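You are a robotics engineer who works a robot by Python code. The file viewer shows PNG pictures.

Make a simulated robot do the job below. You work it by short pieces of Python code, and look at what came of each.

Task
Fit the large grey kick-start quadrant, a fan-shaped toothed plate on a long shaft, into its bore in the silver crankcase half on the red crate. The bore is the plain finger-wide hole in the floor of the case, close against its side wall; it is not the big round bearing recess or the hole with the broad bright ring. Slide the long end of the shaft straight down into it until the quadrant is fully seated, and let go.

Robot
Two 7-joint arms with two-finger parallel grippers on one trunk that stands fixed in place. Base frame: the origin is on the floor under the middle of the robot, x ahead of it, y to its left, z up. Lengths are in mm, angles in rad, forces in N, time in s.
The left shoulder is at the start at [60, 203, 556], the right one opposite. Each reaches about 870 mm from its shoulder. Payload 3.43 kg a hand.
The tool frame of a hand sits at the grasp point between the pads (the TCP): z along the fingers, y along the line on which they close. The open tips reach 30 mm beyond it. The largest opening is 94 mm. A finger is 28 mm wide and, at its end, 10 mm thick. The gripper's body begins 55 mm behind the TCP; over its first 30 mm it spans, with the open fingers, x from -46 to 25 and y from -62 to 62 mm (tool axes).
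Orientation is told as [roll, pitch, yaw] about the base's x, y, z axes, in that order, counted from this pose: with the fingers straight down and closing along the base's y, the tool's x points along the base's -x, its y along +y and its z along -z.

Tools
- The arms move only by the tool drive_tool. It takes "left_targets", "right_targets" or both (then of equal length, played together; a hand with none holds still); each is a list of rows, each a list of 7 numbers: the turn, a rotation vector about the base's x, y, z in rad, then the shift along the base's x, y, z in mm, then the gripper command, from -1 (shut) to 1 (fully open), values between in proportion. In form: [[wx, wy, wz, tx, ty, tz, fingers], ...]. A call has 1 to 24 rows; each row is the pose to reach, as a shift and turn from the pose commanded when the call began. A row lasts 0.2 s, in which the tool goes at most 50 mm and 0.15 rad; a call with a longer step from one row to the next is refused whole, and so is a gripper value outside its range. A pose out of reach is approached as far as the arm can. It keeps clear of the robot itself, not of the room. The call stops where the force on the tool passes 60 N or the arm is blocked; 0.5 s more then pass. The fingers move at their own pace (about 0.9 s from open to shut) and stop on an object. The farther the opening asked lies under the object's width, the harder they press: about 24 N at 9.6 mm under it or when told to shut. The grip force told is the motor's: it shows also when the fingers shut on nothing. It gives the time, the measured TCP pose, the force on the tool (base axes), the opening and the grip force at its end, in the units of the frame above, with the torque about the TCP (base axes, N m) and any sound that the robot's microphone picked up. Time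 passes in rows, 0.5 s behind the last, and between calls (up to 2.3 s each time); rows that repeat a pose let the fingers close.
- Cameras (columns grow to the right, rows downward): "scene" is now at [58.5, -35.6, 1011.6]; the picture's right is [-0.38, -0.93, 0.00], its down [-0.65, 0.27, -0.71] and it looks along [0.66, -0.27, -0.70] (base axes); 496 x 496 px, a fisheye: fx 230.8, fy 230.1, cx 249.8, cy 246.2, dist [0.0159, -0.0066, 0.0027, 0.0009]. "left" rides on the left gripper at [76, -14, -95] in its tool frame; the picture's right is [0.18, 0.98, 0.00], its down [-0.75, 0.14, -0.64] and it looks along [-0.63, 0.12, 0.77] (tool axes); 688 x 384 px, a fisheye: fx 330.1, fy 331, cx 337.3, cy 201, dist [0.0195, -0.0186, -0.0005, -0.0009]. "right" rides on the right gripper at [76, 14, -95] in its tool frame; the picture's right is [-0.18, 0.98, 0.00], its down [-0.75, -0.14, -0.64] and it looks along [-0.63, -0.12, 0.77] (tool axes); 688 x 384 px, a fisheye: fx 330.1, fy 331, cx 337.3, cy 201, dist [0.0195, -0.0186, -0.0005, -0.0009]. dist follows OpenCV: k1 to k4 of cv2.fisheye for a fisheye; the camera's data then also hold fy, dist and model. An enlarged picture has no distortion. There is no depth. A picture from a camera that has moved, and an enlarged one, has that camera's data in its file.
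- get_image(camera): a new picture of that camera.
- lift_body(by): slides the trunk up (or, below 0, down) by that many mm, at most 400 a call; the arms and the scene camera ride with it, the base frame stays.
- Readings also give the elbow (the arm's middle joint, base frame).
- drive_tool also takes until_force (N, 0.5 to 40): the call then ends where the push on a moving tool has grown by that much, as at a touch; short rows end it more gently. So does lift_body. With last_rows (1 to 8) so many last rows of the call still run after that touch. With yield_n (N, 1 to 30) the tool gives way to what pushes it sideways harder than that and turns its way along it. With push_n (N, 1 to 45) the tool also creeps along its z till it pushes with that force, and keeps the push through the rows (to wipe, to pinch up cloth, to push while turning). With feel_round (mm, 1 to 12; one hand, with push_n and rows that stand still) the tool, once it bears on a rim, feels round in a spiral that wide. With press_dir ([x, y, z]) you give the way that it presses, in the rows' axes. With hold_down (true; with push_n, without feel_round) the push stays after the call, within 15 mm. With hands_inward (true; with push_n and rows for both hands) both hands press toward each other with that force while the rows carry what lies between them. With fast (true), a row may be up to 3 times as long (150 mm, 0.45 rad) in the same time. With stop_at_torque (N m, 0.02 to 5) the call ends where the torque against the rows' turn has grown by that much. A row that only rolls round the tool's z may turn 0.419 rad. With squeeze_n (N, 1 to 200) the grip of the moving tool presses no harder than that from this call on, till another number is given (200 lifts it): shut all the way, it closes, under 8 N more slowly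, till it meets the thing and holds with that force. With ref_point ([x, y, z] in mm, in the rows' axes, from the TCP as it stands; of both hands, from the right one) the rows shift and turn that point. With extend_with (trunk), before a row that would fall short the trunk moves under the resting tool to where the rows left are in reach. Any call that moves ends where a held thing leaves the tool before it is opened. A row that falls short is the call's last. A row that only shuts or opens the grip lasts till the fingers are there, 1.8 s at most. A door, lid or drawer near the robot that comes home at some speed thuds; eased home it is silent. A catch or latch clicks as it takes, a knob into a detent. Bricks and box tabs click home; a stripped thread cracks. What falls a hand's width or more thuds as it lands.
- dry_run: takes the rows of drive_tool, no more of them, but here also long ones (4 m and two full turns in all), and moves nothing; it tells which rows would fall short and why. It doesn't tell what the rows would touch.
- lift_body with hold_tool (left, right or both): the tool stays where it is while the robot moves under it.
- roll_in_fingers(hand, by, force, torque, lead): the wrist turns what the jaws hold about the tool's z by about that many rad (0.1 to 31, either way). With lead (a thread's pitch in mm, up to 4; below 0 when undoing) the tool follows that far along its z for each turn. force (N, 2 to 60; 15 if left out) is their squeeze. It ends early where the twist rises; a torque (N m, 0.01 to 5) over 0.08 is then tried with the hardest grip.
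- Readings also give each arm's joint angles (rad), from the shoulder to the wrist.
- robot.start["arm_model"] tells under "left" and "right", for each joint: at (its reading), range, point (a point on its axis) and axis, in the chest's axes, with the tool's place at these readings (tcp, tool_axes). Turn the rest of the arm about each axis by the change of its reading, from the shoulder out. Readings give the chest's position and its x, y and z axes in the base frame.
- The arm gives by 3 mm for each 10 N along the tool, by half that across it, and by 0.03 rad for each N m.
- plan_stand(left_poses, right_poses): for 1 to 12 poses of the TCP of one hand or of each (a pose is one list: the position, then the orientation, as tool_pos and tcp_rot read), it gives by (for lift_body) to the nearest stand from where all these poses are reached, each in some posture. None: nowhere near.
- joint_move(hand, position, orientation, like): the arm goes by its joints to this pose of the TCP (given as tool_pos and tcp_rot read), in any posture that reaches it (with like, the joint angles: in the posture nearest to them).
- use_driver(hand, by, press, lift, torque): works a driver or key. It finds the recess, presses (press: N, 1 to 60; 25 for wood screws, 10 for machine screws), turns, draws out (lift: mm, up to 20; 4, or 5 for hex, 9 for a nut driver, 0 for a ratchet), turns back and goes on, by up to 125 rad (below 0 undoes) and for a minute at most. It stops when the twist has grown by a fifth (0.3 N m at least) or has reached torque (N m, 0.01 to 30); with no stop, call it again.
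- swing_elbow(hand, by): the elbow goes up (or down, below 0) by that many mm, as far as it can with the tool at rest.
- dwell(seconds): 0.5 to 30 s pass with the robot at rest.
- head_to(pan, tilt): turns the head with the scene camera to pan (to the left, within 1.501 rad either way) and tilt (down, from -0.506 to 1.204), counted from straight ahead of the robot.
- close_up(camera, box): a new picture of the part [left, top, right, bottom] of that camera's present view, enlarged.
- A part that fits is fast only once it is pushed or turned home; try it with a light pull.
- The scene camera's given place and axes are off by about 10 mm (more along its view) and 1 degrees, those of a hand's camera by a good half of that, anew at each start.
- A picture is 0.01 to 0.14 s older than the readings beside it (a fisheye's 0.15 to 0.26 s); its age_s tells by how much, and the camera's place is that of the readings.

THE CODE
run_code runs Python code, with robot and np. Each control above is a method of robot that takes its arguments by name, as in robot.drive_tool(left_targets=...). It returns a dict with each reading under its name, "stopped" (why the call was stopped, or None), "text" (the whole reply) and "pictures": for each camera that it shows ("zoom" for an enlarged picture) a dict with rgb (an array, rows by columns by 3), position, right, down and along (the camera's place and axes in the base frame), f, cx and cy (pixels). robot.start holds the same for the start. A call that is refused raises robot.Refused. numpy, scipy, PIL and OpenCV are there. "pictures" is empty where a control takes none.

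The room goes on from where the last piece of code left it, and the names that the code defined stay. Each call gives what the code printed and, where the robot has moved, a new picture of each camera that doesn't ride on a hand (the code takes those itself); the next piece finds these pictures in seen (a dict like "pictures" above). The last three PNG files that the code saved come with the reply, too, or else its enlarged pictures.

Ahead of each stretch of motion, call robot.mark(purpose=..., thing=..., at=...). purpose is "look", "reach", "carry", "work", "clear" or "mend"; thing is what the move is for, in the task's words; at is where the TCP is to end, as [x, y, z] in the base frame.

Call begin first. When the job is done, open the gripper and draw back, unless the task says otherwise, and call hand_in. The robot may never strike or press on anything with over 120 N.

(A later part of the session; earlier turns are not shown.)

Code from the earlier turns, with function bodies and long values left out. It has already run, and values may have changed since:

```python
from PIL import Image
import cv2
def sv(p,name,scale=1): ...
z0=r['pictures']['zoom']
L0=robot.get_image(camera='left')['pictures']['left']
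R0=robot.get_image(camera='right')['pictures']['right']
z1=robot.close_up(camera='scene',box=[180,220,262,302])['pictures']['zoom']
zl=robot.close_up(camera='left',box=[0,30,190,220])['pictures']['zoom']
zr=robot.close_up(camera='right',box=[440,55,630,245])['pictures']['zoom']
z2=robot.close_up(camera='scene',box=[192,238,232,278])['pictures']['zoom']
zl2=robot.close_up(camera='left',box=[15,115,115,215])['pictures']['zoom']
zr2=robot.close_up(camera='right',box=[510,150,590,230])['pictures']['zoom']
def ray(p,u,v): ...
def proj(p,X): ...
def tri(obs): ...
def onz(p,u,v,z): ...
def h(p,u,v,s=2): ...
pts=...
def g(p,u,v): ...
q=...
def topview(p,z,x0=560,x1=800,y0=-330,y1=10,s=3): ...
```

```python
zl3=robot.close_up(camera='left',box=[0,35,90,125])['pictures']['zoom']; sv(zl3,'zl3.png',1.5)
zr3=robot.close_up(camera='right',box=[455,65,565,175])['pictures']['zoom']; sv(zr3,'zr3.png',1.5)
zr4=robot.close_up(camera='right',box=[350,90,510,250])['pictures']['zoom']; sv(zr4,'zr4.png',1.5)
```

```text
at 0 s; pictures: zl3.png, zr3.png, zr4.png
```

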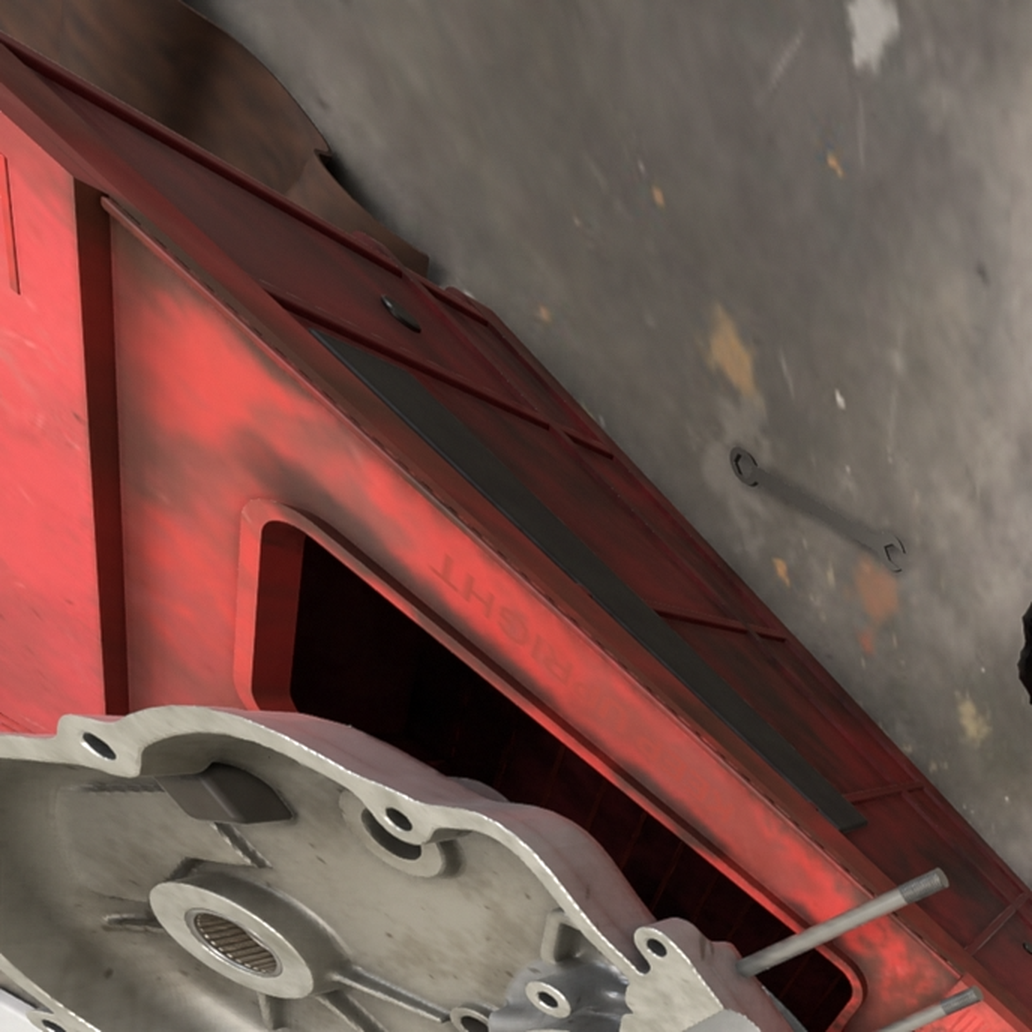

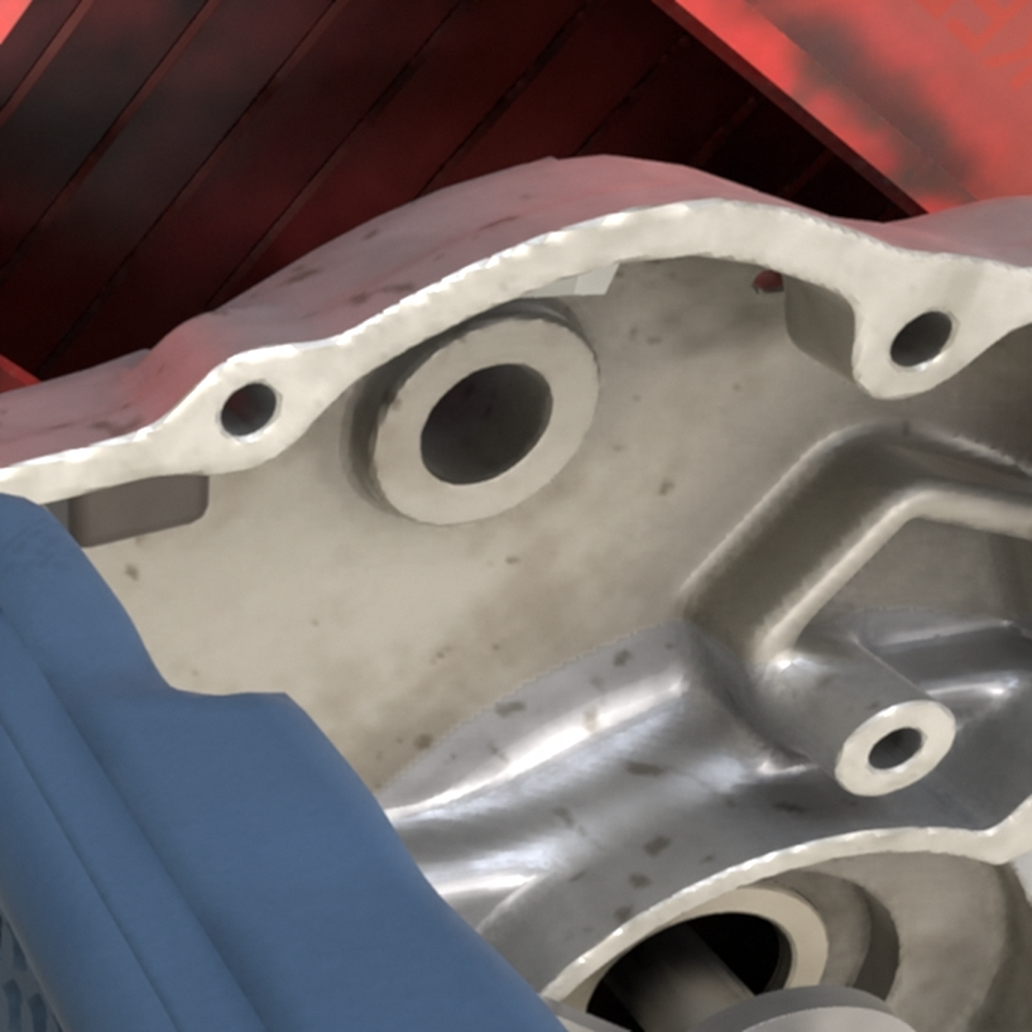

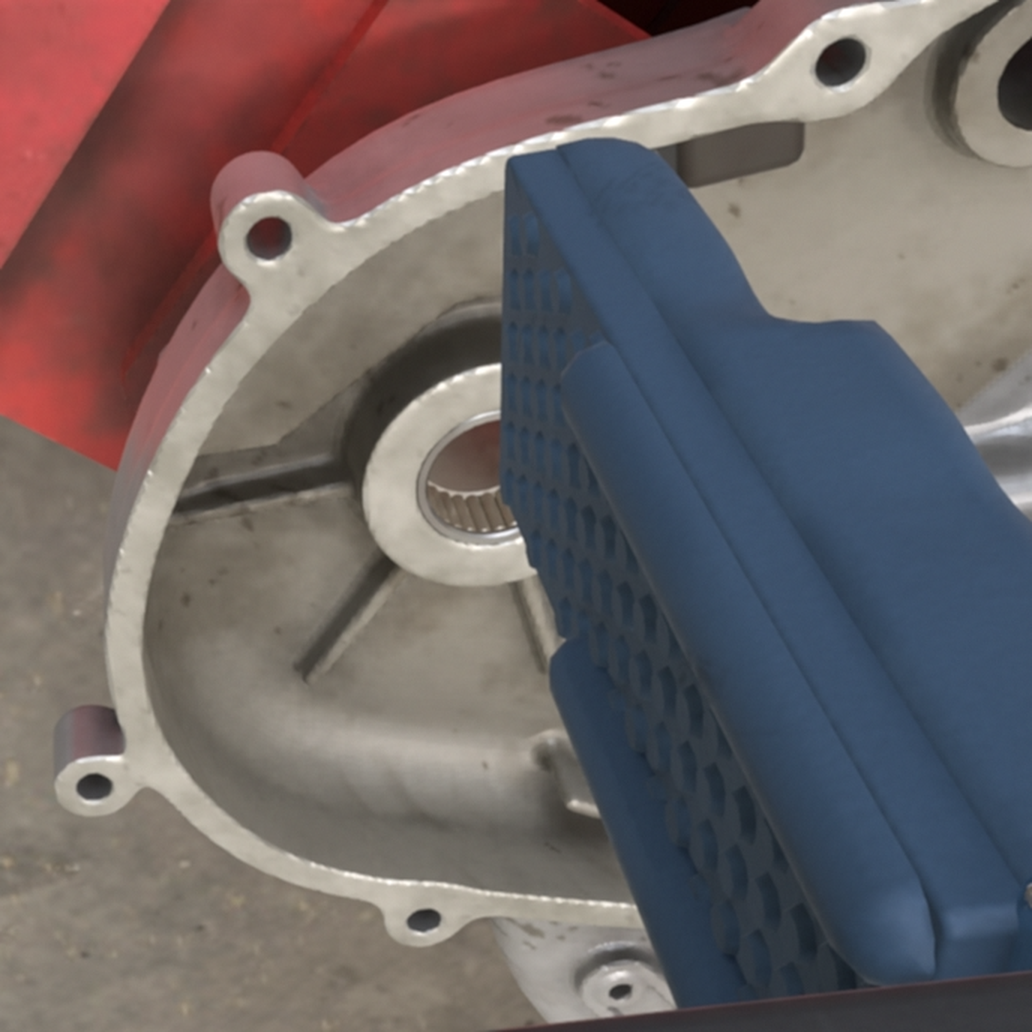

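```python
from scipy.optimize import least_squares
from scipy.spatial.transform import Rotation as Rot
for p in (z0,z1,z2): p['cam']='scene'
for p in (zl,zl2,zl3,L0): p['cam']='left'
for p in (zr,zr2,zr3,zr4,R0): p['cam']='right'
OBS={
'A':[h(z2,899,690),h(zl,108,824),g(zr3,248,409)],
'B':[h(z2,563,780),h(zl,438,906),g(zr3,921,339)],
'C':[h(z2,237,776),g(zl2,796,147),h(zr,993,586)],
'boss':[h(z2,427,611),g(zl2,527,275),g(zr2,638,127)],
'D':[h(z1,47,483),h(zl,901,1274),h(zr,966,937)],
'E':[h(z2,132,461),h(zl,829,1282),g(zr2,919,585)],
'F':[h(z2,388,251),g(zl2,716,790)],
'G':[h(z2,632,196),g(zl2,369,732)],
'H':[h(z2,893,173),h(zl,341,1256),g(zr4,424,920)],
'I':[h(z1,887,260),h(zl,57,1135),g(zr4,94,786)],
'J':[h(z1,902,495),g(zr4,269,238)],
'ring':[h(z1,733,436),h(zl,257,1041),g(zr4,480,478)],
'small':[h(z2,673,489),g(zl2,350,345)],
'bore':[h(z2,704,753),g(zr3,486,424),g(zl3,393,835)],
'hex':[h(z2,457,752),g(zr3,911,497),g(zl2,545,65)],
'top':[h(z2,355,345),g(zl2,535,675),g(zr2,610,740)],
'notch':[h(z2,444,428),g(zl2,529,532),g(zr2,361,545)],
'p1':[h(z2,654,149),g(zl2,518,785),g(zr4,620,991)],
'p2':[h(z2,570,110),g(zl2,644,863)],
'tooth0':[h(z2,638,448),g(zl2,186,375)],
'toothN':[h(z2,552,259),g(zl2,428,695)],
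'recess':[h(z2,376,505),g(zl2,795,512)],
}
def corr(p,e):
    A=np.stack([p['right'],p['down'],p['along']],1)
    U,_,Vt=np.linalg.svd(A); A=U@Vt
    B=A@Rot.from_rotvec(e[3:6]).as_matrix()
    q=dict(p); q['position']=np.array(p['position'])+A@e[:3]; q['right'],q['down'],q['along']=B.T
    return q
CAMS=['scene','left','right']
def BA(OBS,rim='ABCDEFGHIJ',verbose=True):
    names=list(OBS); X0=np.array([tri(OBS[n])[0] for n in names])
    sig={'scene':[10,10,15,.017,.017,.017],'left':[3,3,4,.007,.007,.007],'right':[3,3,4,.007,.007,.007]}
    def res(x):
        E={c:x[6*i:6*i+6] for i,c in enumerate(CAMS)}; X=x[18:].reshape(-1,3); r=[]
        for n,P in zip(names,X):
            for p,u,v in OBS[n]:
                q=corr(p,E[p['cam']]); d=(P-q['position'])@q['along']
                r+=list((proj(q,P)-[u,v])/p['f']*d/0.4)
        for c in CAMS: r+=list(E[c]/sig[c])
        return np.array(r)
    s=least_squares(res,np.r_[np.zeros(18),X0.ravel()],x_scale='jac',loss='soft_l1',f_scale=2)
    E={c:s.x[6*i:6*i+6] for i,c in enumerate(CAMS)}; X=dict(zip(names,s.x[18:].reshape(-1,3)))
    if verbose:
        for c in CAMS: print(c,E[c][:3].round(1),E[c][3:].round(4))
        for n in names: print(n,X[n].round(1),tri([(corr(p,E[p['cam']]),u,v) for p,u,v in OBS[n]])[1])
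    return E,X
E,X=BA(OBS)
P=np.array([X[n] for n in 'ABCDEFGHIJ']); c=np.linalg.lstsq(np.c_[P[:,:2]-P[:,:2].mean(0),np.ones(len(P))],P[:,2],rcond=None)[0]; print(c)
print(robot.start['arm_model']['right'])
```

```text
scene [10.   3.8 -2.3] [-0.0299  0.0007  0.0099]
left [ 0.  -2.1 -0.4] [-0.0024 -0.0021  0.0092]
right [1.3 2.5 0.6] [-0.0009 -0.0022 -0.0047]
A [ 592.8 -207.7  275. ] [0.2, 0.1, 0.1]
B [ 598.7 -122.7  275.9] [0.1, 0.1, 0.1]
C [630.9 -49.6 275.6] [0.3, 0.1, 0.2]
boss [ 663.1 -106.1  275.5] [0.1, 0.1, 0.1]
D [730.2 -11.7 275.6] [0.1, 0.1, 0.1]
E [742.2 -48.  275.5] [0.3, 0.5, 0.2]
F [ 791.4 -130.5  275.5] [0.0, 0.0]
G [ 785.8 -199.5  275.2] [0.0, 0.0]
H [ 766.1 -270.4  274.5] [0.2, 0.2, 0.1]
I [ 716.  -334.2  274.5] [0.3, 0.3, 0.2]
J [ 605.1 -292.3  275.2] [0.1, 0.1]
ring [ 671.5 -254.   253.4] [1.2, 0.6, 0.8]
small [ 702.6 -181.7  245.9] [0.1, 0.1]
bore [ 614.2 -161.   247.1] [0.2, 0.1, 0.1]
hex [ 632.  -102.6  256.7] [0.2, 0.2, 0.0]
top [ 727.1 -109.5  310. ] [0.2, 0.1, 0.1]
notch [ 715.5 -126.3  282.5] [0.2, 0.1, 0.1]
p1 [ 833.4 -218.2  243.8] [0.1, 0.0, 0.1]
p2 [ 859.6 -200.2  243.7] [0.0, 0.0]
tooth0 [ 690.9 -171.5  280.4] [0.4, 0.4]
toothN [ 764.3 -170.4  282.1] [0.2, 0.2]
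recess [ 726.7 -105.6  248.9] [0.4, 0.4]
[-1.68268909e-03  3.38009627e-03  2.75232786e+02]
{'at': [0.37036, 0.53843, 0.2625, 1.60815, -0.56828, 1.03009, 0.15621], 'range': [[-2.25147, 2.25147], [-1.46608, 2.05949], [-2.56563, 2.56563], [0.03491, 2.56563], [-2.86234, 2.86234], [-2.00713, 2.00713], [-3.00197, 3.00197]], 'point': [[58.8, -147.1, -150.7], [58.3, -202.5, 1.4], [107.3, -250.7, 78.0], [253.3, -359.0, 239.3], [358.0, -362.5, 214.1], [541.1, -334.0, 104.2], [541.5, -334.1, 34.2]], 'axis': [[0.0029, 0.3423, -0.9396], [0.361, 0.8759, 0.3202], [0.4758, -0.4683, 0.7445], [0.1405, 0.8761, 0.4613], [0.8499, 0.1323, -0.5101], [-0.155, 0.9879, -0.002], [0.0056, -0.0011, -1.0]], 'slides': [False, False, False, False, False, False, False], 'tcp': [542.2, -334.3, -100.8], 'tool_axes': [[-1.0, 0.0007, -0.0056], [0.0007, 1.0, -0.0011], [0.0056, -0.0011, -1.0]]}
at 0 s; pictures: none, as the robot has not moved
```

```python
R_0=np.diag([-1.,1,-1])
def Rtool(rpy): return Rot.from_euler('xyz',rpy).as_matrix()@R_0
S=robot.start
def totool(p,rd):
    R=Rtool(rd['right_tcp_rot']); t=np.array(rd['right_tool_pos']); q=dict(p)
    q['position']=R.T@(p['position']-t)
    for k in('right','down','along'): q[k]=R.T@p[k]
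    return q
def onpl(ob,ax,val):
    o,d=ray(*ob); return (o+d*(val-o[ax])/d[ax]).round(1)
for nm,pp in (('raw',zr4),('corr',corr(zr4,E['right']))):
    t4=totool(pp,S); print(nm)
    for uv in [(508,158),(503,497),(562,380),(527,565),(552,660)]: print(' pad',uv,onpl(g(t4,*uv),1,47))
    for uv in [(510,157),(650,148),(772,317),(877,322),(1030,520)]: print(' side',uv,onpl(g(t4,*uv),0,12))
cz2=corr(z2,E['scene']); czl=corr(zl,E['left']); czr3=corr(zr3,E['right']); czl2=corr(zl2,E['left']); czl3=corr(zl3,E['left']); cz1=corr(z1,E['scene']); czr2=corr(zr2,E['right'])
print('block',tri([h(cz2,862,665),g(czr3,207,518),g(czl3,238,820)]),tri([h(cz2,862,665),g(czr3,207,518)]),tri([h(cz2,921,644),g(czr3,75,548)]))
def rows_to(p0,R0m,p1,R1m,n,g0,g1):
    w=Rot.from_matrix(R1m@R0m.T).as_rotvec(); d=np.array(p1)-p0
    return [list(w*s)+list(d*s)+[g0+(g1-g0)*s] for s in np.linspace(0,1,n+1)[1:]]
p0=np.array(S['right_tool_pos']);R0m=Rtool(S['right_tcp_rot'])
for yaw,lean in [(0,0),(-40,10),(-40,15),(-30,12),(-50,15)]:
    R1=Rtool([0,-np.radians(lean),np.radians(yaw)])
    w=list(Rot.from_matrix(R1@R0m.T).as_rotvec())
    rows=[w+list(np.array([727,-109.5,z])-p0)+[0] for z in (365,315,440)]
    r=robot.dry_run(right_targets=rows); print(yaw,lean,R1[:,2].round(2),r['text'])
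Image.fromarray(topview(cz1,247,x0=560,x1=760,y0=-300,y1=-60,s=4)).save('t1.png')
Image.fromarray(topview(czr3,247,x0=560,x1=760,y0=-300,y1=-60,s=4)).save('t2.png')
Image.fromarray(topview(czl,247,x0=560,x1=760,y0=-300,y1=-60,s=4)).save('t3.png')
```

```text
raw
 pad (508, 158) [11.9 47.  38.3]
 pad (503, 497) [-19.1  47.   38.5]
 pad (562, 380) [ 2.1 47.  21.7]
 pad (527, 565) [-20.4  47.   30.1]
 pad (552, 660) [-24.   47.   21.7]
 side (510, 157) [12.  47.1 38.3]
 side (650, 148) [12.  56.7 35.7]
 side (772, 317) [12.  56.4  9.3]
 side (877, 322) [12.  61.8  6.7]
 side (1030, 520) [ 12.   61.3 -15. ]
corr
 pad (508, 158) [10.2 47.  35.7]
 pad (503, 497) [-20.3  47.   35.6]
 pad (562, 380) [ 0.7 47.  18.9]
 pad (527, 565) [-21.5  47.   27.2]
 pad (552, 660) [-24.9  47.   18.7]
 side (510, 157) [12.  46.3 32.1]
 side (650, 148) [12.  55.5 29.7]
 side (772, 317) [12.  55.4  4.3]
 side (877, 322) [12.  60.5  1.8]
 side (1030, 520) [ 12.   60.1 -19.1]
block (array([ 616. , -204.9,  258. ]), [1.0, 0.4, 0.8]) (array([ 615.1, -205.2,  260.1]), [0.1, 0.1]) (array([ 618.6, -222.5,  256.1]), [0.2, 0.2])
0 0 [ 0.  0. -1.] right hand would fall short: row 1, 2, 3 (row 1: the arm is stretched; short by 14.0 mm and 0.0 rad; no clear posture reaches the last pose from here; it does with the tool turned by [0.367, -0.367, 0.0] rad about the base axes; with extend_with the robot looks for a place from which the rows are in reach)
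-40 10 [ 0.13 -0.11 -0.98] every row is in reach
-40 15 [ 0.2  -0.17 -0.97] every row is in reach
-30 12 [ 0.18 -0.1  -0.98] every row is in reach
-50 15 [ 0.17 -0.2  -0.97] every row is in reach
at 0 s; pictures: scene, t1.png, t2.png, t3.png
```

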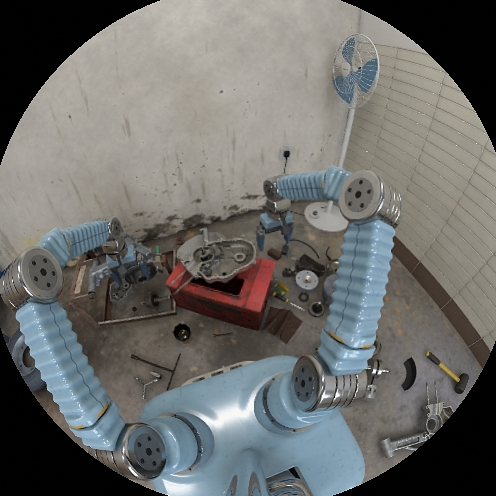

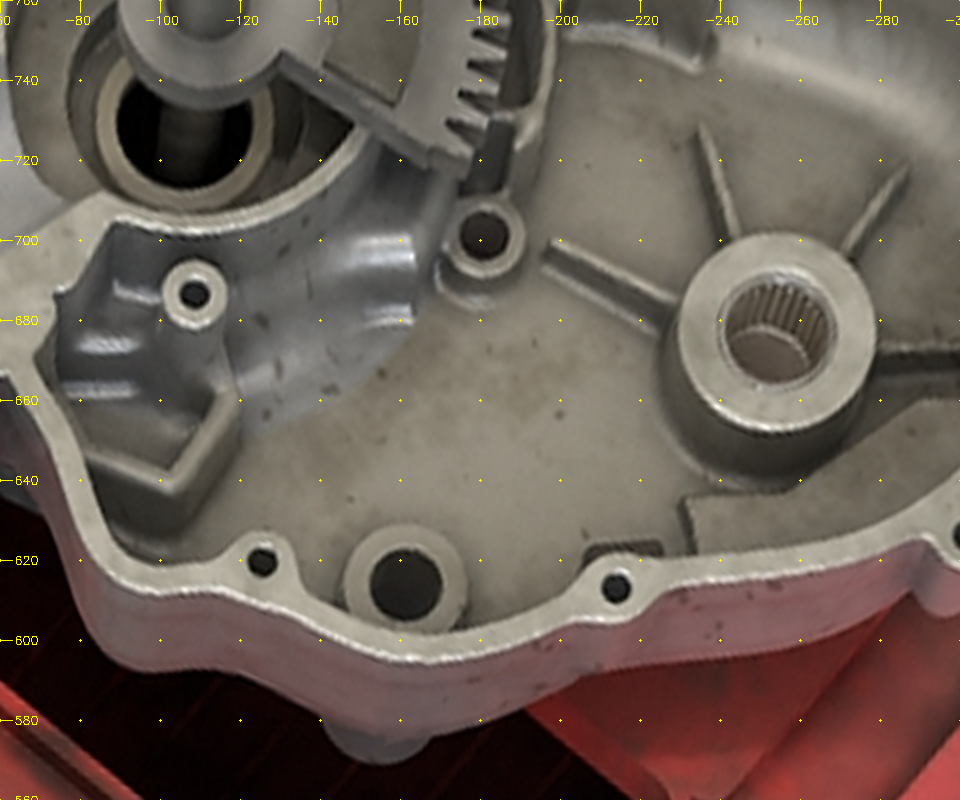

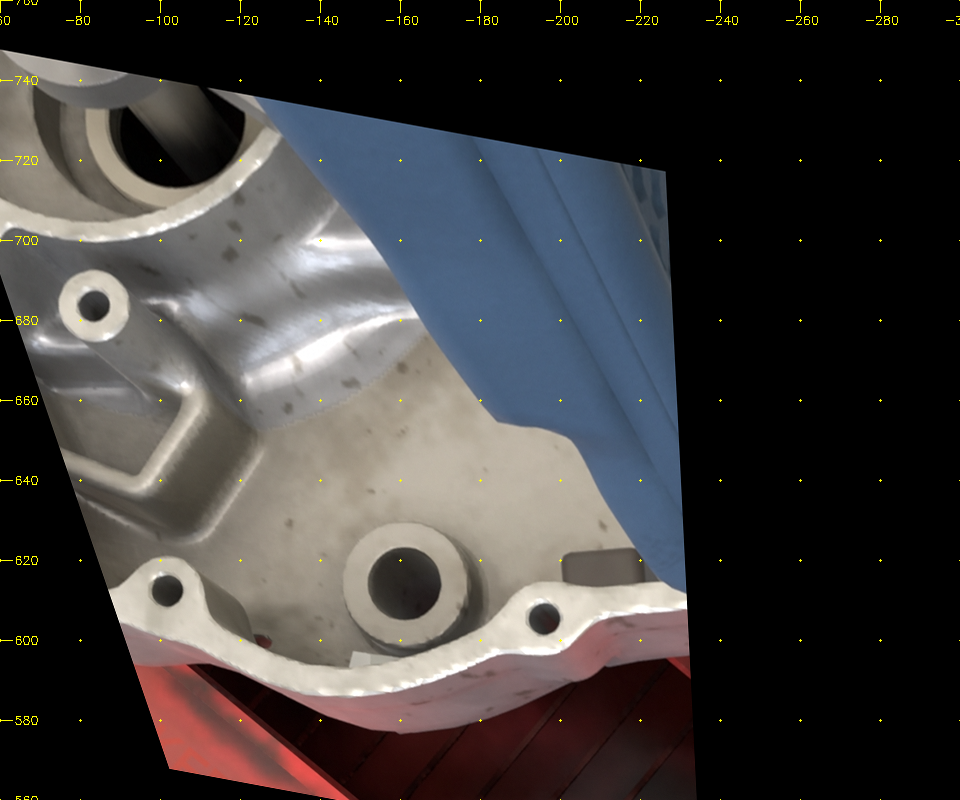

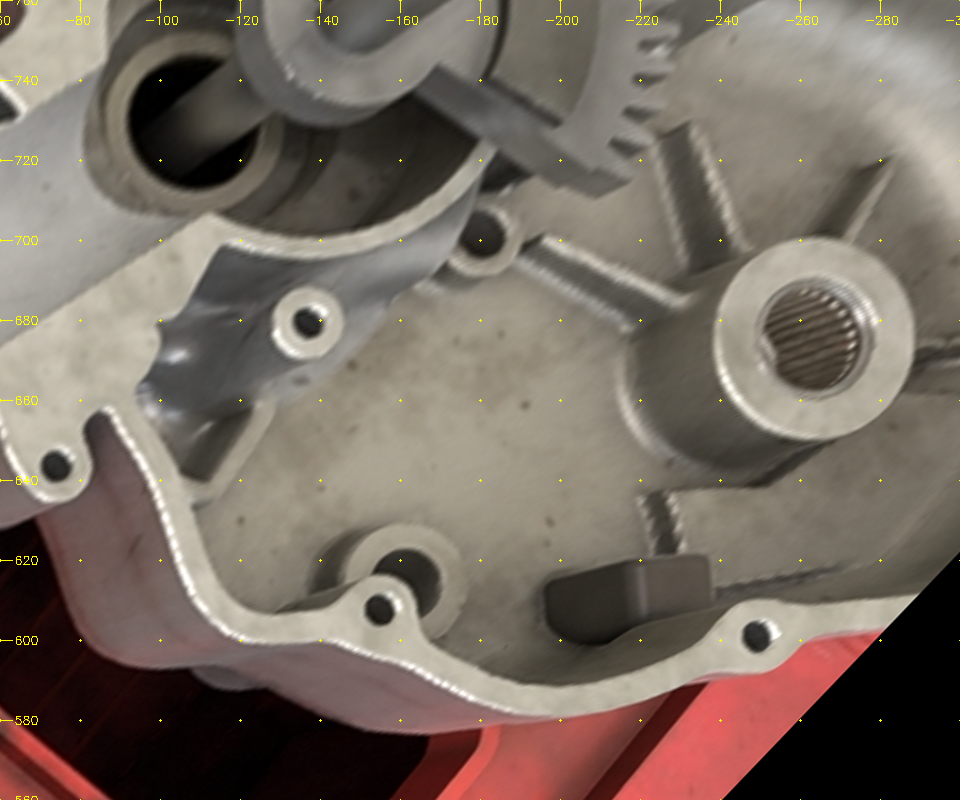

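```python
cmd={'p':np.array(S['right_tool_pos'],float),'R':Rtool(S['right_tcp_rot']),'g':1.0}
def ease(n): return (1-np.cos(np.linspace(0,np.pi,n+1)[1:]))/2
def show(r):
    print(r['stopped'],{k[6:]:v for k,v in r.items() if k.startswith('right_')},r['chest position'],r['t'])
def goto(p,R=None,gr=None,n=6,lin=False,**kw):
    R=cmd['R'] if R is None else R; gr=cmd['g'] if gr is None else gr
    w=Rot.from_matrix(R@cmd['R'].T).as_rotvec(); d=np.array(p,float)-cmd['p']
    ss=np.linspace(0,1,n+1)[1:] if lin else ease(n)
    rows=[[float(a) for a in list(w*s)+list(d*s)+[cmd['g']+(gr-cmd['g'])*s]] for s in ss]
    r=robot.drive_tool(right_targets=rows,**kw)
    cmd.update(p=np.array(p,float),R=R,g=gr); show(r); return r
lean=np.radians(12); yaw=np.radians(-30); Rg=Rtool([0,-lean,yaw]); fw=np.array([np.cos(yaw),np.sin(yaw),0])
pre=np.array([727,-109.3,360.])-4.5*fw
robot.mark(purpose='reach',thing='kick-start quadrant',at=[float(pre[0]),float(pre[1]),317.])
r1=goto(pre,Rg,-0.05,n=12)
R1=robot.get_image(camera='right'); show(R1); R1p=R1['pictures']['right']; sv(R1p,'r1.png',1.5)
print(proj(R1p,X['top']),proj(R1p,X['bore']))
```

```text
None {'tool_pos': [724.6, -105.6, 362.0], 'tcp_rot': [0.003, -0.209, -0.521], 'contact_force': [0.2, -0.6, 0.5], 'torque': [-0.02, -0.01, -0.04], 'width': 45.3, 'grip_force': 0.0, 'joint angles': [-0.157, 1.234, 0.065, 0.805, -0.618, 1.07, 0.956], 'elbow': [388.5, -178.8, 648.8]} [1.5, 0.6, 555.0] 3.5
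Traceback (most recent call last):
  File "code8", line 17, in <module>
    R1=robot.get_image(camera='right'); show(R1); R1p=R1['pictures']['right']; sv(R1p,'r1.png',1.5)
                                        ~~~~^^^^
  File "code8", line 5, in show
    print(r['stopped'],{k[6:]:v for k,v in r.items() if k.startswith('right_')},r['chest position'],r['t'])
                                                                                ~^^^^^^^^^^^^^^^^^^
KeyError: 'chest position'
at 4 s; pictures: scene
```

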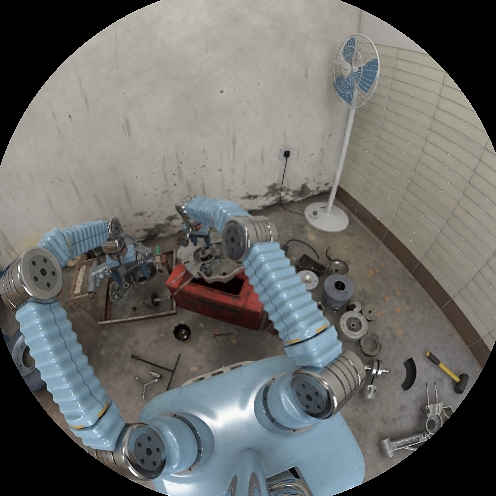

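```python
R1=robot.get_image(camera='right'); print(R1['text']); R1p=R1['pictures']['right']; R1p['cam']='right'; sv(R1p,'r1.png',1.5)
print({k:v for k,v in R1p.items() if k!='rgb'})
print(proj(R1p,X['top']),proj(R1p,X['bore']))
def zoom(cam,ref,P,half,name,s=1.5):
    u,v=proj(ref,P); H,W=ref['rgb'].shape[:2]
    u=min(max(u,half),W-half); v=min(max(v,half),H-half)
    z=robot.close_up(camera=cam,box=[int(u-half),int(v-half),int(u-half)+2*half,int(v-half)+2*half])['pictures']['zoom']; z['cam']=cam
    if name: sv(z,name,s)
    return z
a1=zoom('right',R1p,[727,-115,295],80,'a1.png')
b1=zoom('left',L0,[727,-109,320],50,'b1.png')
```

```text
taken
{'position': array([649.3, -48. , 439.8]), 'right': array([0.6463, 0.7619, 0.0428]), 'down': array([ 0.4505, -0.4262,  0.7845]), 'along': array([ 0.6159, -0.4877, -0.6186]), 'f': 330.1, 'cx': 337.3, 'cy': 201.0, 'fy': 331.0, 'dist': array([ 0.0195, -0.0186, -0.0005, -0.0009]), 'model': 'fisheye', 'age_s': 0.222, 'cam': 'right'}
[332.95334886 117.80727326] [144.34615474   4.55473107]
at 4 s; pictures: r1.png, a1.png, b1.png
```

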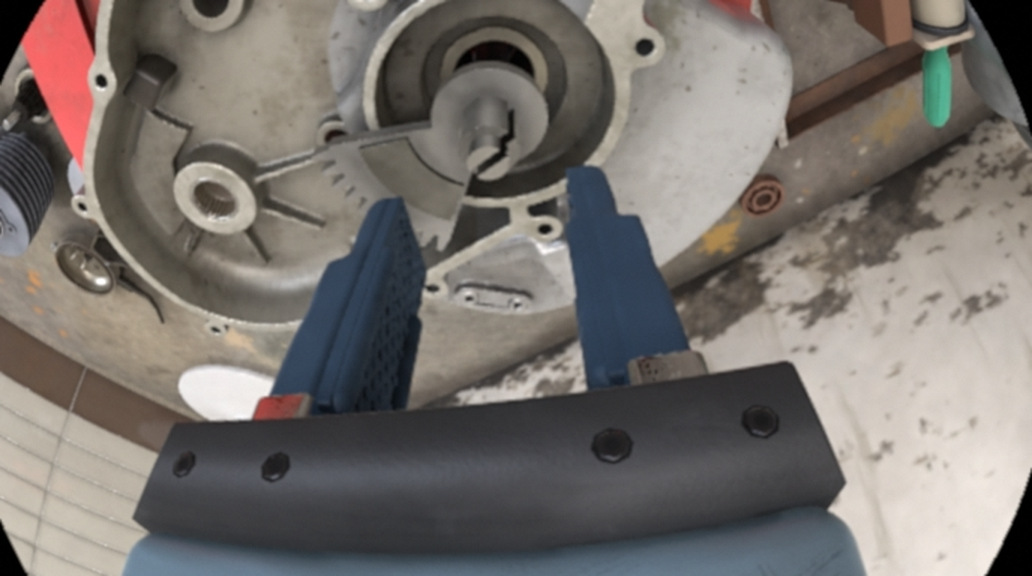

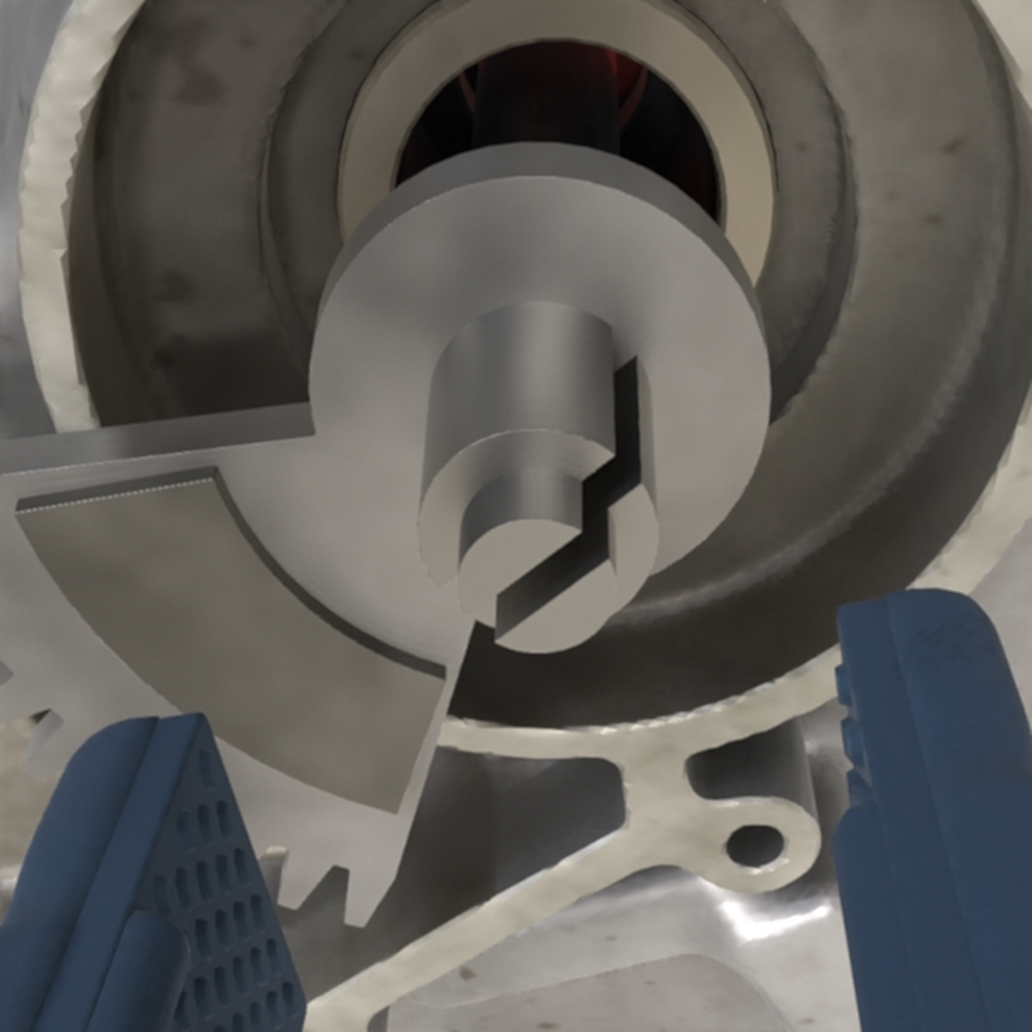

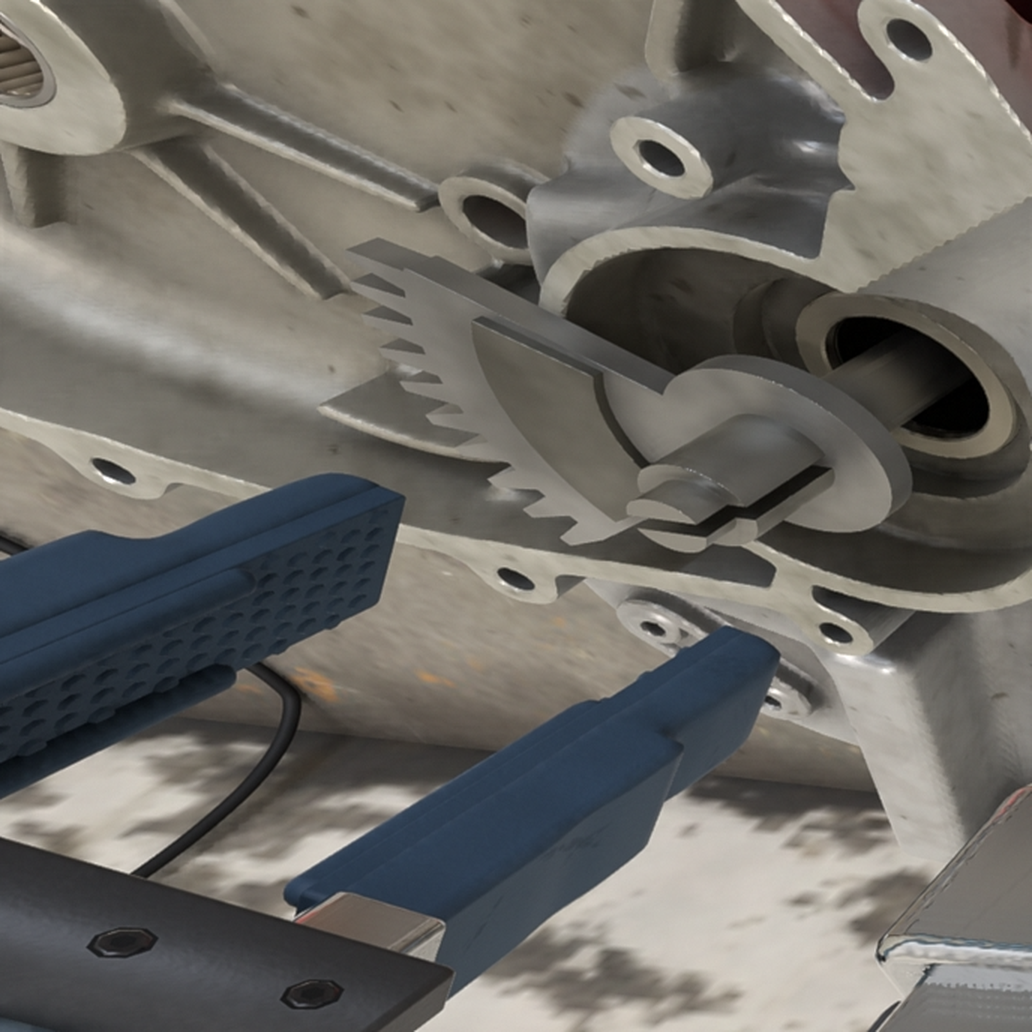

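```python
tiles={}
for n in ['A','E','G','H','I','J','bore','p1','p2']:
    tiles[n]=zoom('right',corr(R1p,E['right']),X[n],24,None)
def sheet(tl,name,E,X,sz=344,cols=3):
    ims=[]
    for n,z in tl.items():
        im=cv2.resize(np.asarray(z['rgb']).astype(np.uint8),(sz,sz),interpolation=cv2.INTER_AREA)
        cv2.putText(im,n,(5,20),0,0.7,(255,255,0),2)
        if n in X:
            uv=(proj(corr(z,E[z['cam']]),X[n])+.5)*sz/z['rgb'].shape[1]-.5; cv2.circle(im,(int(uv[0]),int(uv[1])),2,(255,0,0),-1)
        ims.append(im)
    while len(ims)%cols: ims.append(np.zeros_like(ims[0]))
    Image.fromarray(np.vstack([np.hstack(ims[i:i+cols]) for i in range(0,len(ims),cols)])).save(name)
sheet(tiles,'s.png',E,X)
print([t['rgb'].shape for t in tiles.values()]); print(a1['position'],b1['position'],b1['along'])
```

```text
[(688, 688, 3), (688, 688, 3), (688, 688, 3), (688, 688, 3), (688, 688, 3), (688, 688, 3), (688, 688, 3), (688, 688, 3), (688, 688, 3)]
[649.3 -48.  439.8] [524.4 156.7 519.6] [ 0.6306  0.118  -0.7671]
at 4 s; pictures: s.png
```

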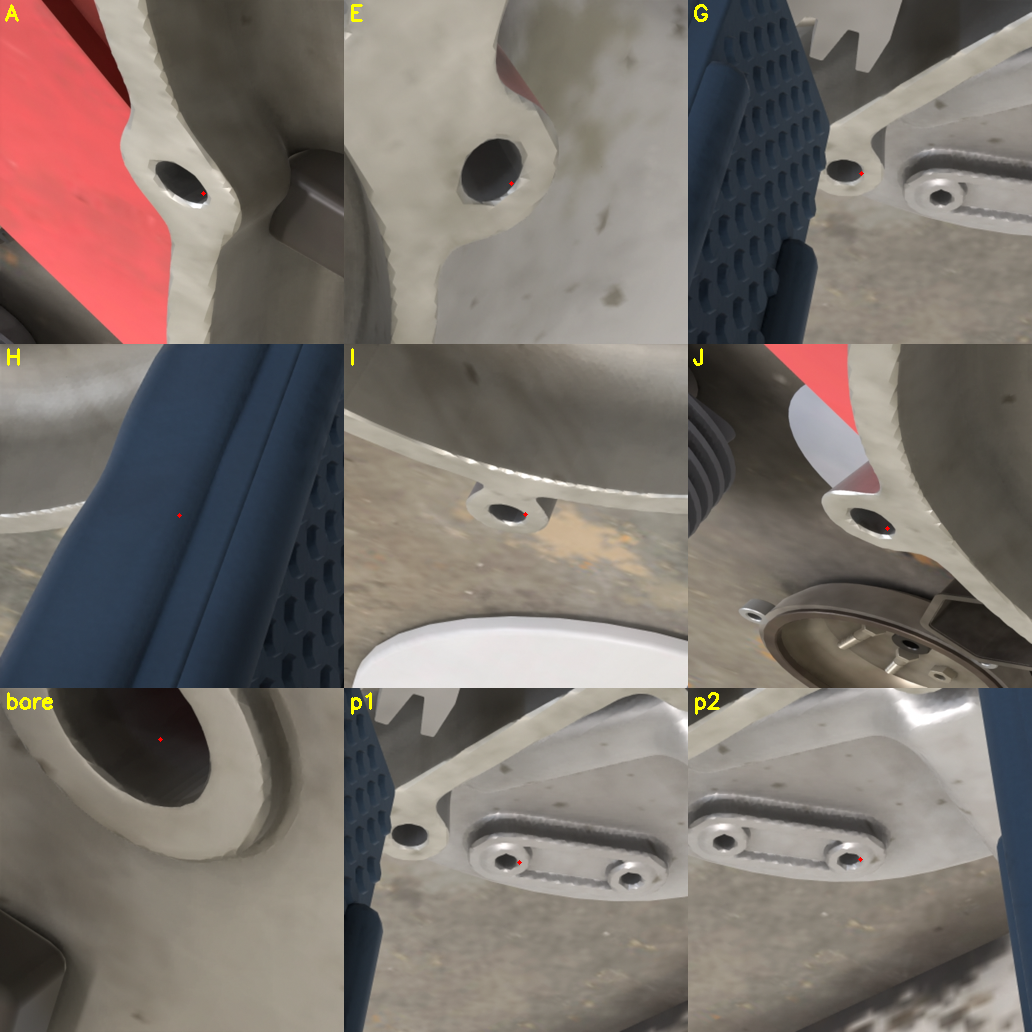

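```python
def tl(z,u,v,sz=344): return h(z,u%sz,v%sz,sz/688)
for n,uv in {'A':(179,182),'E':(492,170),'G':(844,171),'I':(507,513),'J':(872,521),'p1':(506,861),'p2':(849,859)}.items(): OBS[n].append(tl(tiles[n],*uv))
OBS['top'].append(g(a1,538,586)); OBS['notch'].append(g(a1,314,435)); OBS['F'].append(g(a1,755,845)); OBS['toothN'].append(g(a1,363,927))
OBS['f1']=[g(a1,203,713),g(b1,405,496)]; OBS['f2']=[g(a1,838,607),g(b1,722,627)]
OBS['f1b']=[tl(tiles['G'],829,128),g(b1,380,600)]
OBS['pk0']=[g(a1,216,466),g(b1,603,374)]; OBS['pk1']=[g(a1,18,500),g(b1,482,315)]
OBS.pop('ring')
E,X=BA(OBS)
Rt=Rtool(r1['right_tcp_rot']); 
for n in('f1','f2','f1b','top','notch'): print(n,(Rt.T@(X[n]-r1['right_tool_pos'])).round(1))
```

```text
scene [7.3 5.5 2.1] [-0.0297  0.0012  0.0092]
left [-0.4 -3.3 -0.8] [-0.0026 -0.0019  0.0088]
right [3.5 2.6 0.3] [ 0.0021 -0.0002 -0.0059]
A [ 591.4 -205.3  276.5] [0.3, 0.1, 0.1, 0.1]
B [ 597.2 -120.9  277.4] [0.2, 0.1, 0.1]
C [629.  -48.3 277.3] [0.2, 0.0, 0.2]
boss [ 661.  -104.4  277.1] [0.1, 0.2, 0.1]
D [727.3 -10.8 277.3] [0.1, 0.1, 0.1]
E [739.4 -46.7 277.1] [0.3, 0.5, 0.2, 0.0]
F [ 788.2 -128.5  277.1] [0.1, 0.0, 0.1]
G [ 782.8 -197.1  276.8] [0.1, 0.1, 0.1]
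H [ 763.4 -267.6  275.9] [0.2, 0.3, 0.1]
I [ 713.9 -331.   276. ] [0.2, 0.2, 0.2, 0.2]
J [ 604.3 -289.5  275.7] [0.1, 0.1, 0.1]
small [ 700.3 -179.4  247.8] [0.1, 0.1]
bore [ 612.6 -159.   248.8] [0.1, 0.2, 0.1]
hex [ 630.2 -100.9  258.4] [0.2, 0.1, 0.1]
top [ 724.5 -107.8  311.2] [0.2, 0.1, 0.1, 0.3]
notch [ 713.1 -124.5  284. ] [0.3, 0.0, 0.2, 0.1]
p1 [ 830.  -215.7  245.6] [0.2, 0.1, 0.2, 0.1]
p2 [ 856.1 -197.8  245.5] [0.0, 0.1, 0.1]
tooth0 [ 688.6 -169.3  282. ] [0.4, 0.4]
toothN [ 761.6 -168.2  283.6] [0.2, 0.1, 0.2]
recess [ 724.1 -104.   250.7] [0.4, 0.4]
f1 [ 704.9 -123.7  331.9] [0.0, 0.0]
f2 [727.6 -82.5 333.5] [0.1, 0.1]
f1b [ 729.4 -139.1  335.5] [0.2, 0.2]
pk0 [ 709.2 -133.6  284.3] [0.1, 0.1]
pk1 [ 699.5 -151.3  283. ] [0.0, 0.0]
f1 [ 14.1 -25.6  27.7]
f2 [14.6 21.4 26.1]
f1b [-14.9 -26.8  30.1]
top [ 9.5 -2.1 49.9]
notch [ 16.8 -22.4  76.1]
at 4 s; pictures: none, as the robot has not moved
```

```python
gp=cmd['p']+[0,0,-44.0]-1.0*fw
robot.mark(purpose='reach',thing='kick-start quadrant',at=[float(a) for a in gp])
d=gp-cmd['p']
rows=[[0,0,0]+[float(a) for a in d*s]+[float(-0.05-0.2*s)] for s in ease(5)]+[[0,0,0]+[float(a) for a in d]+[-1.0]]
r2=robot.drive_tool(right_targets=rows); cmd.update(p=gp,g=-1.0); show(r2); print(r2['text'])
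R2p=robot.get_image(camera='right')['pictures']['right']; R2p['cam']='right'
a2=zoom('right',R2p,[724,-108,290],90,'a2.png')
b2=zoom('left',L0,[727,-109,300],50,'b2.png')
```

```text
None {'tool_pos': [724.2, -106.7, 319.5], 'tcp_rot': [0.001, -0.207, -0.521], 'contact_force': [0.3, 0.1, 1.2], 'torque': [0.04, -0.01, -0.01], 'width': 20.0, 'grip_force': 24.1, 'joint angles': [-0.14, 1.299, 0.047, 0.799, -0.621, 1.007, 0.969], 'elbow': [397.3, -175.4, 628.3]} [1.5, 0.6, 555.0] 5.4
t: 5.4
left_tool_pos: [600.6, 170.4, 424.5]
left_tcp_rot: [0.001, 0.001, 0.0]
left_contact_force: [0.2, -0.3, -0.1]
left_torque: [-0.01, -0.02, -0.01]
left_width: 94.0
left_grip_force: 0.0
left_joint angles: [-0.138, 0.771, -0.051, 1.438, -0.375, 1.002, 0.316]
left_elbow: [323.0, 246.6, 774.6]
right_tool_pos: [724.2, -106.7, 319.5]
right_tcp_rot: [0.001, -0.207, -0.521]
right_contact_force: [0.3, 0.1, 1.2]
right_torque: [0.04, -0.01, -0.01]
right_width: 20.0
right_grip_force: 24.1
right_joint angles: [-0.14, 1.299, 0.047, 0.799, -0.621, 1.007, 0.969]
right_elbow: [397.3, -175.4, 628.3]
right joints allow a turn about the tool's z of: [2.269, -4.014]
trunk travel left (down, up): [-111.0, 139.0]
chest position: [1.5, 0.6, 555.0]
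chest axes: [[1.0, 0.0, -0.0036], [0.0, 1.0, -0.0003], [0.0036, 0.0003, 1.0]]
head pan, tilt: [-0.389, 0.778]
at 5 s; pictures: scene, a2.png, b2.png
```

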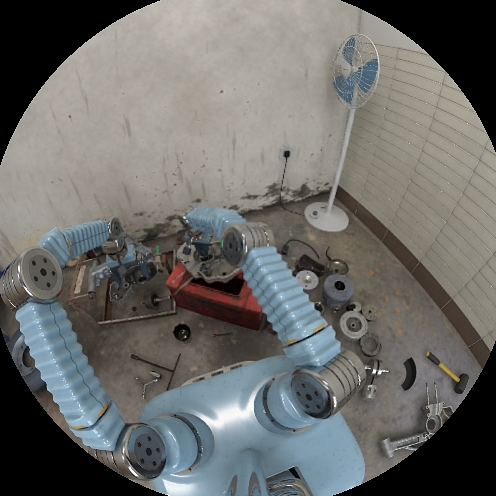

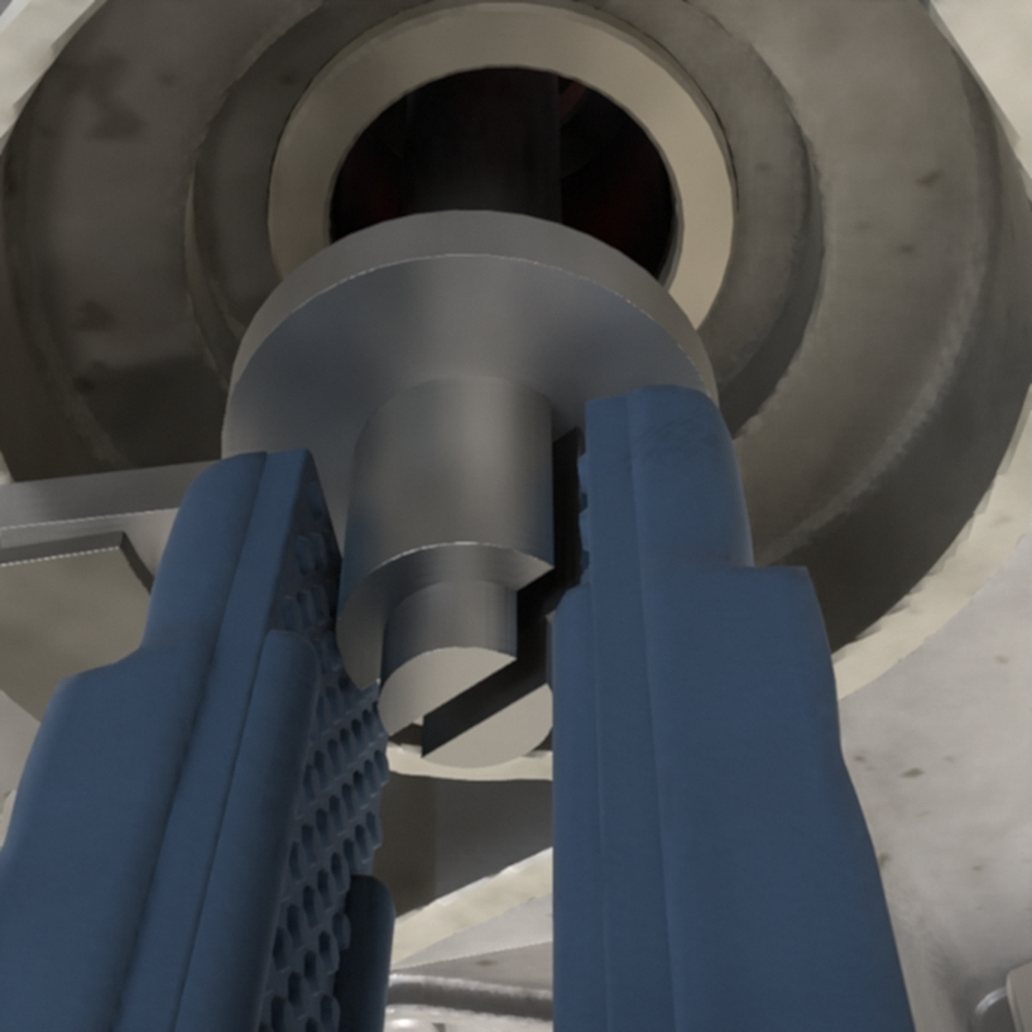

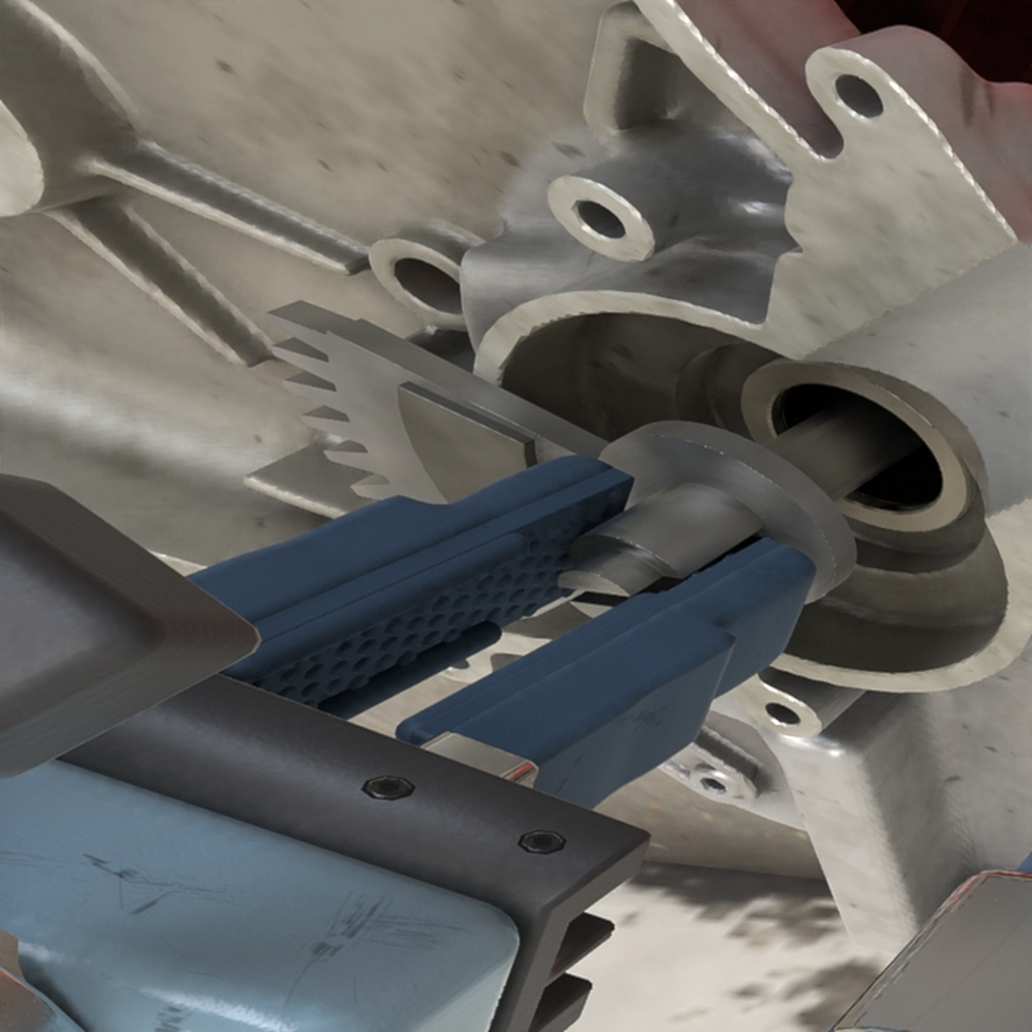

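```python
up=cmd['p']+[0,0,115.]
robot.mark(purpose='carry',thing='kick-start quadrant',at=[float(a) for a in up])
r3=goto(up,n=10)
R3p=robot.get_image(camera='right')['pictures']['right']; R3p['cam']='right'; sv(R3p,'r3.png',1.5)
a3=zoom('right',R3p,[724,-108,370],100,'a3.png')
b3=zoom('left',L0,[727,-109,350],75,'b3.png')
```

```text
None {'tool_pos': [723.3, -105.2, 433.6], 'tcp_rot': [0.002, -0.206, -0.522], 'contact_force': [-0.7, -0.1, -3.2], 'torque': [0.05, 0.01, 0.0], 'width': 19.9, 'grip_force': 24.4, 'joint angles': [-0.182, 1.15, 0.105, 0.759, -0.618, 1.208, 0.927], 'elbow': [383.9, -183.0, 676.6]} [1.6, 0.5, 555.0] 7.8
at 8 s; pictures: scene, r3.png, a3.png, b3.png
```

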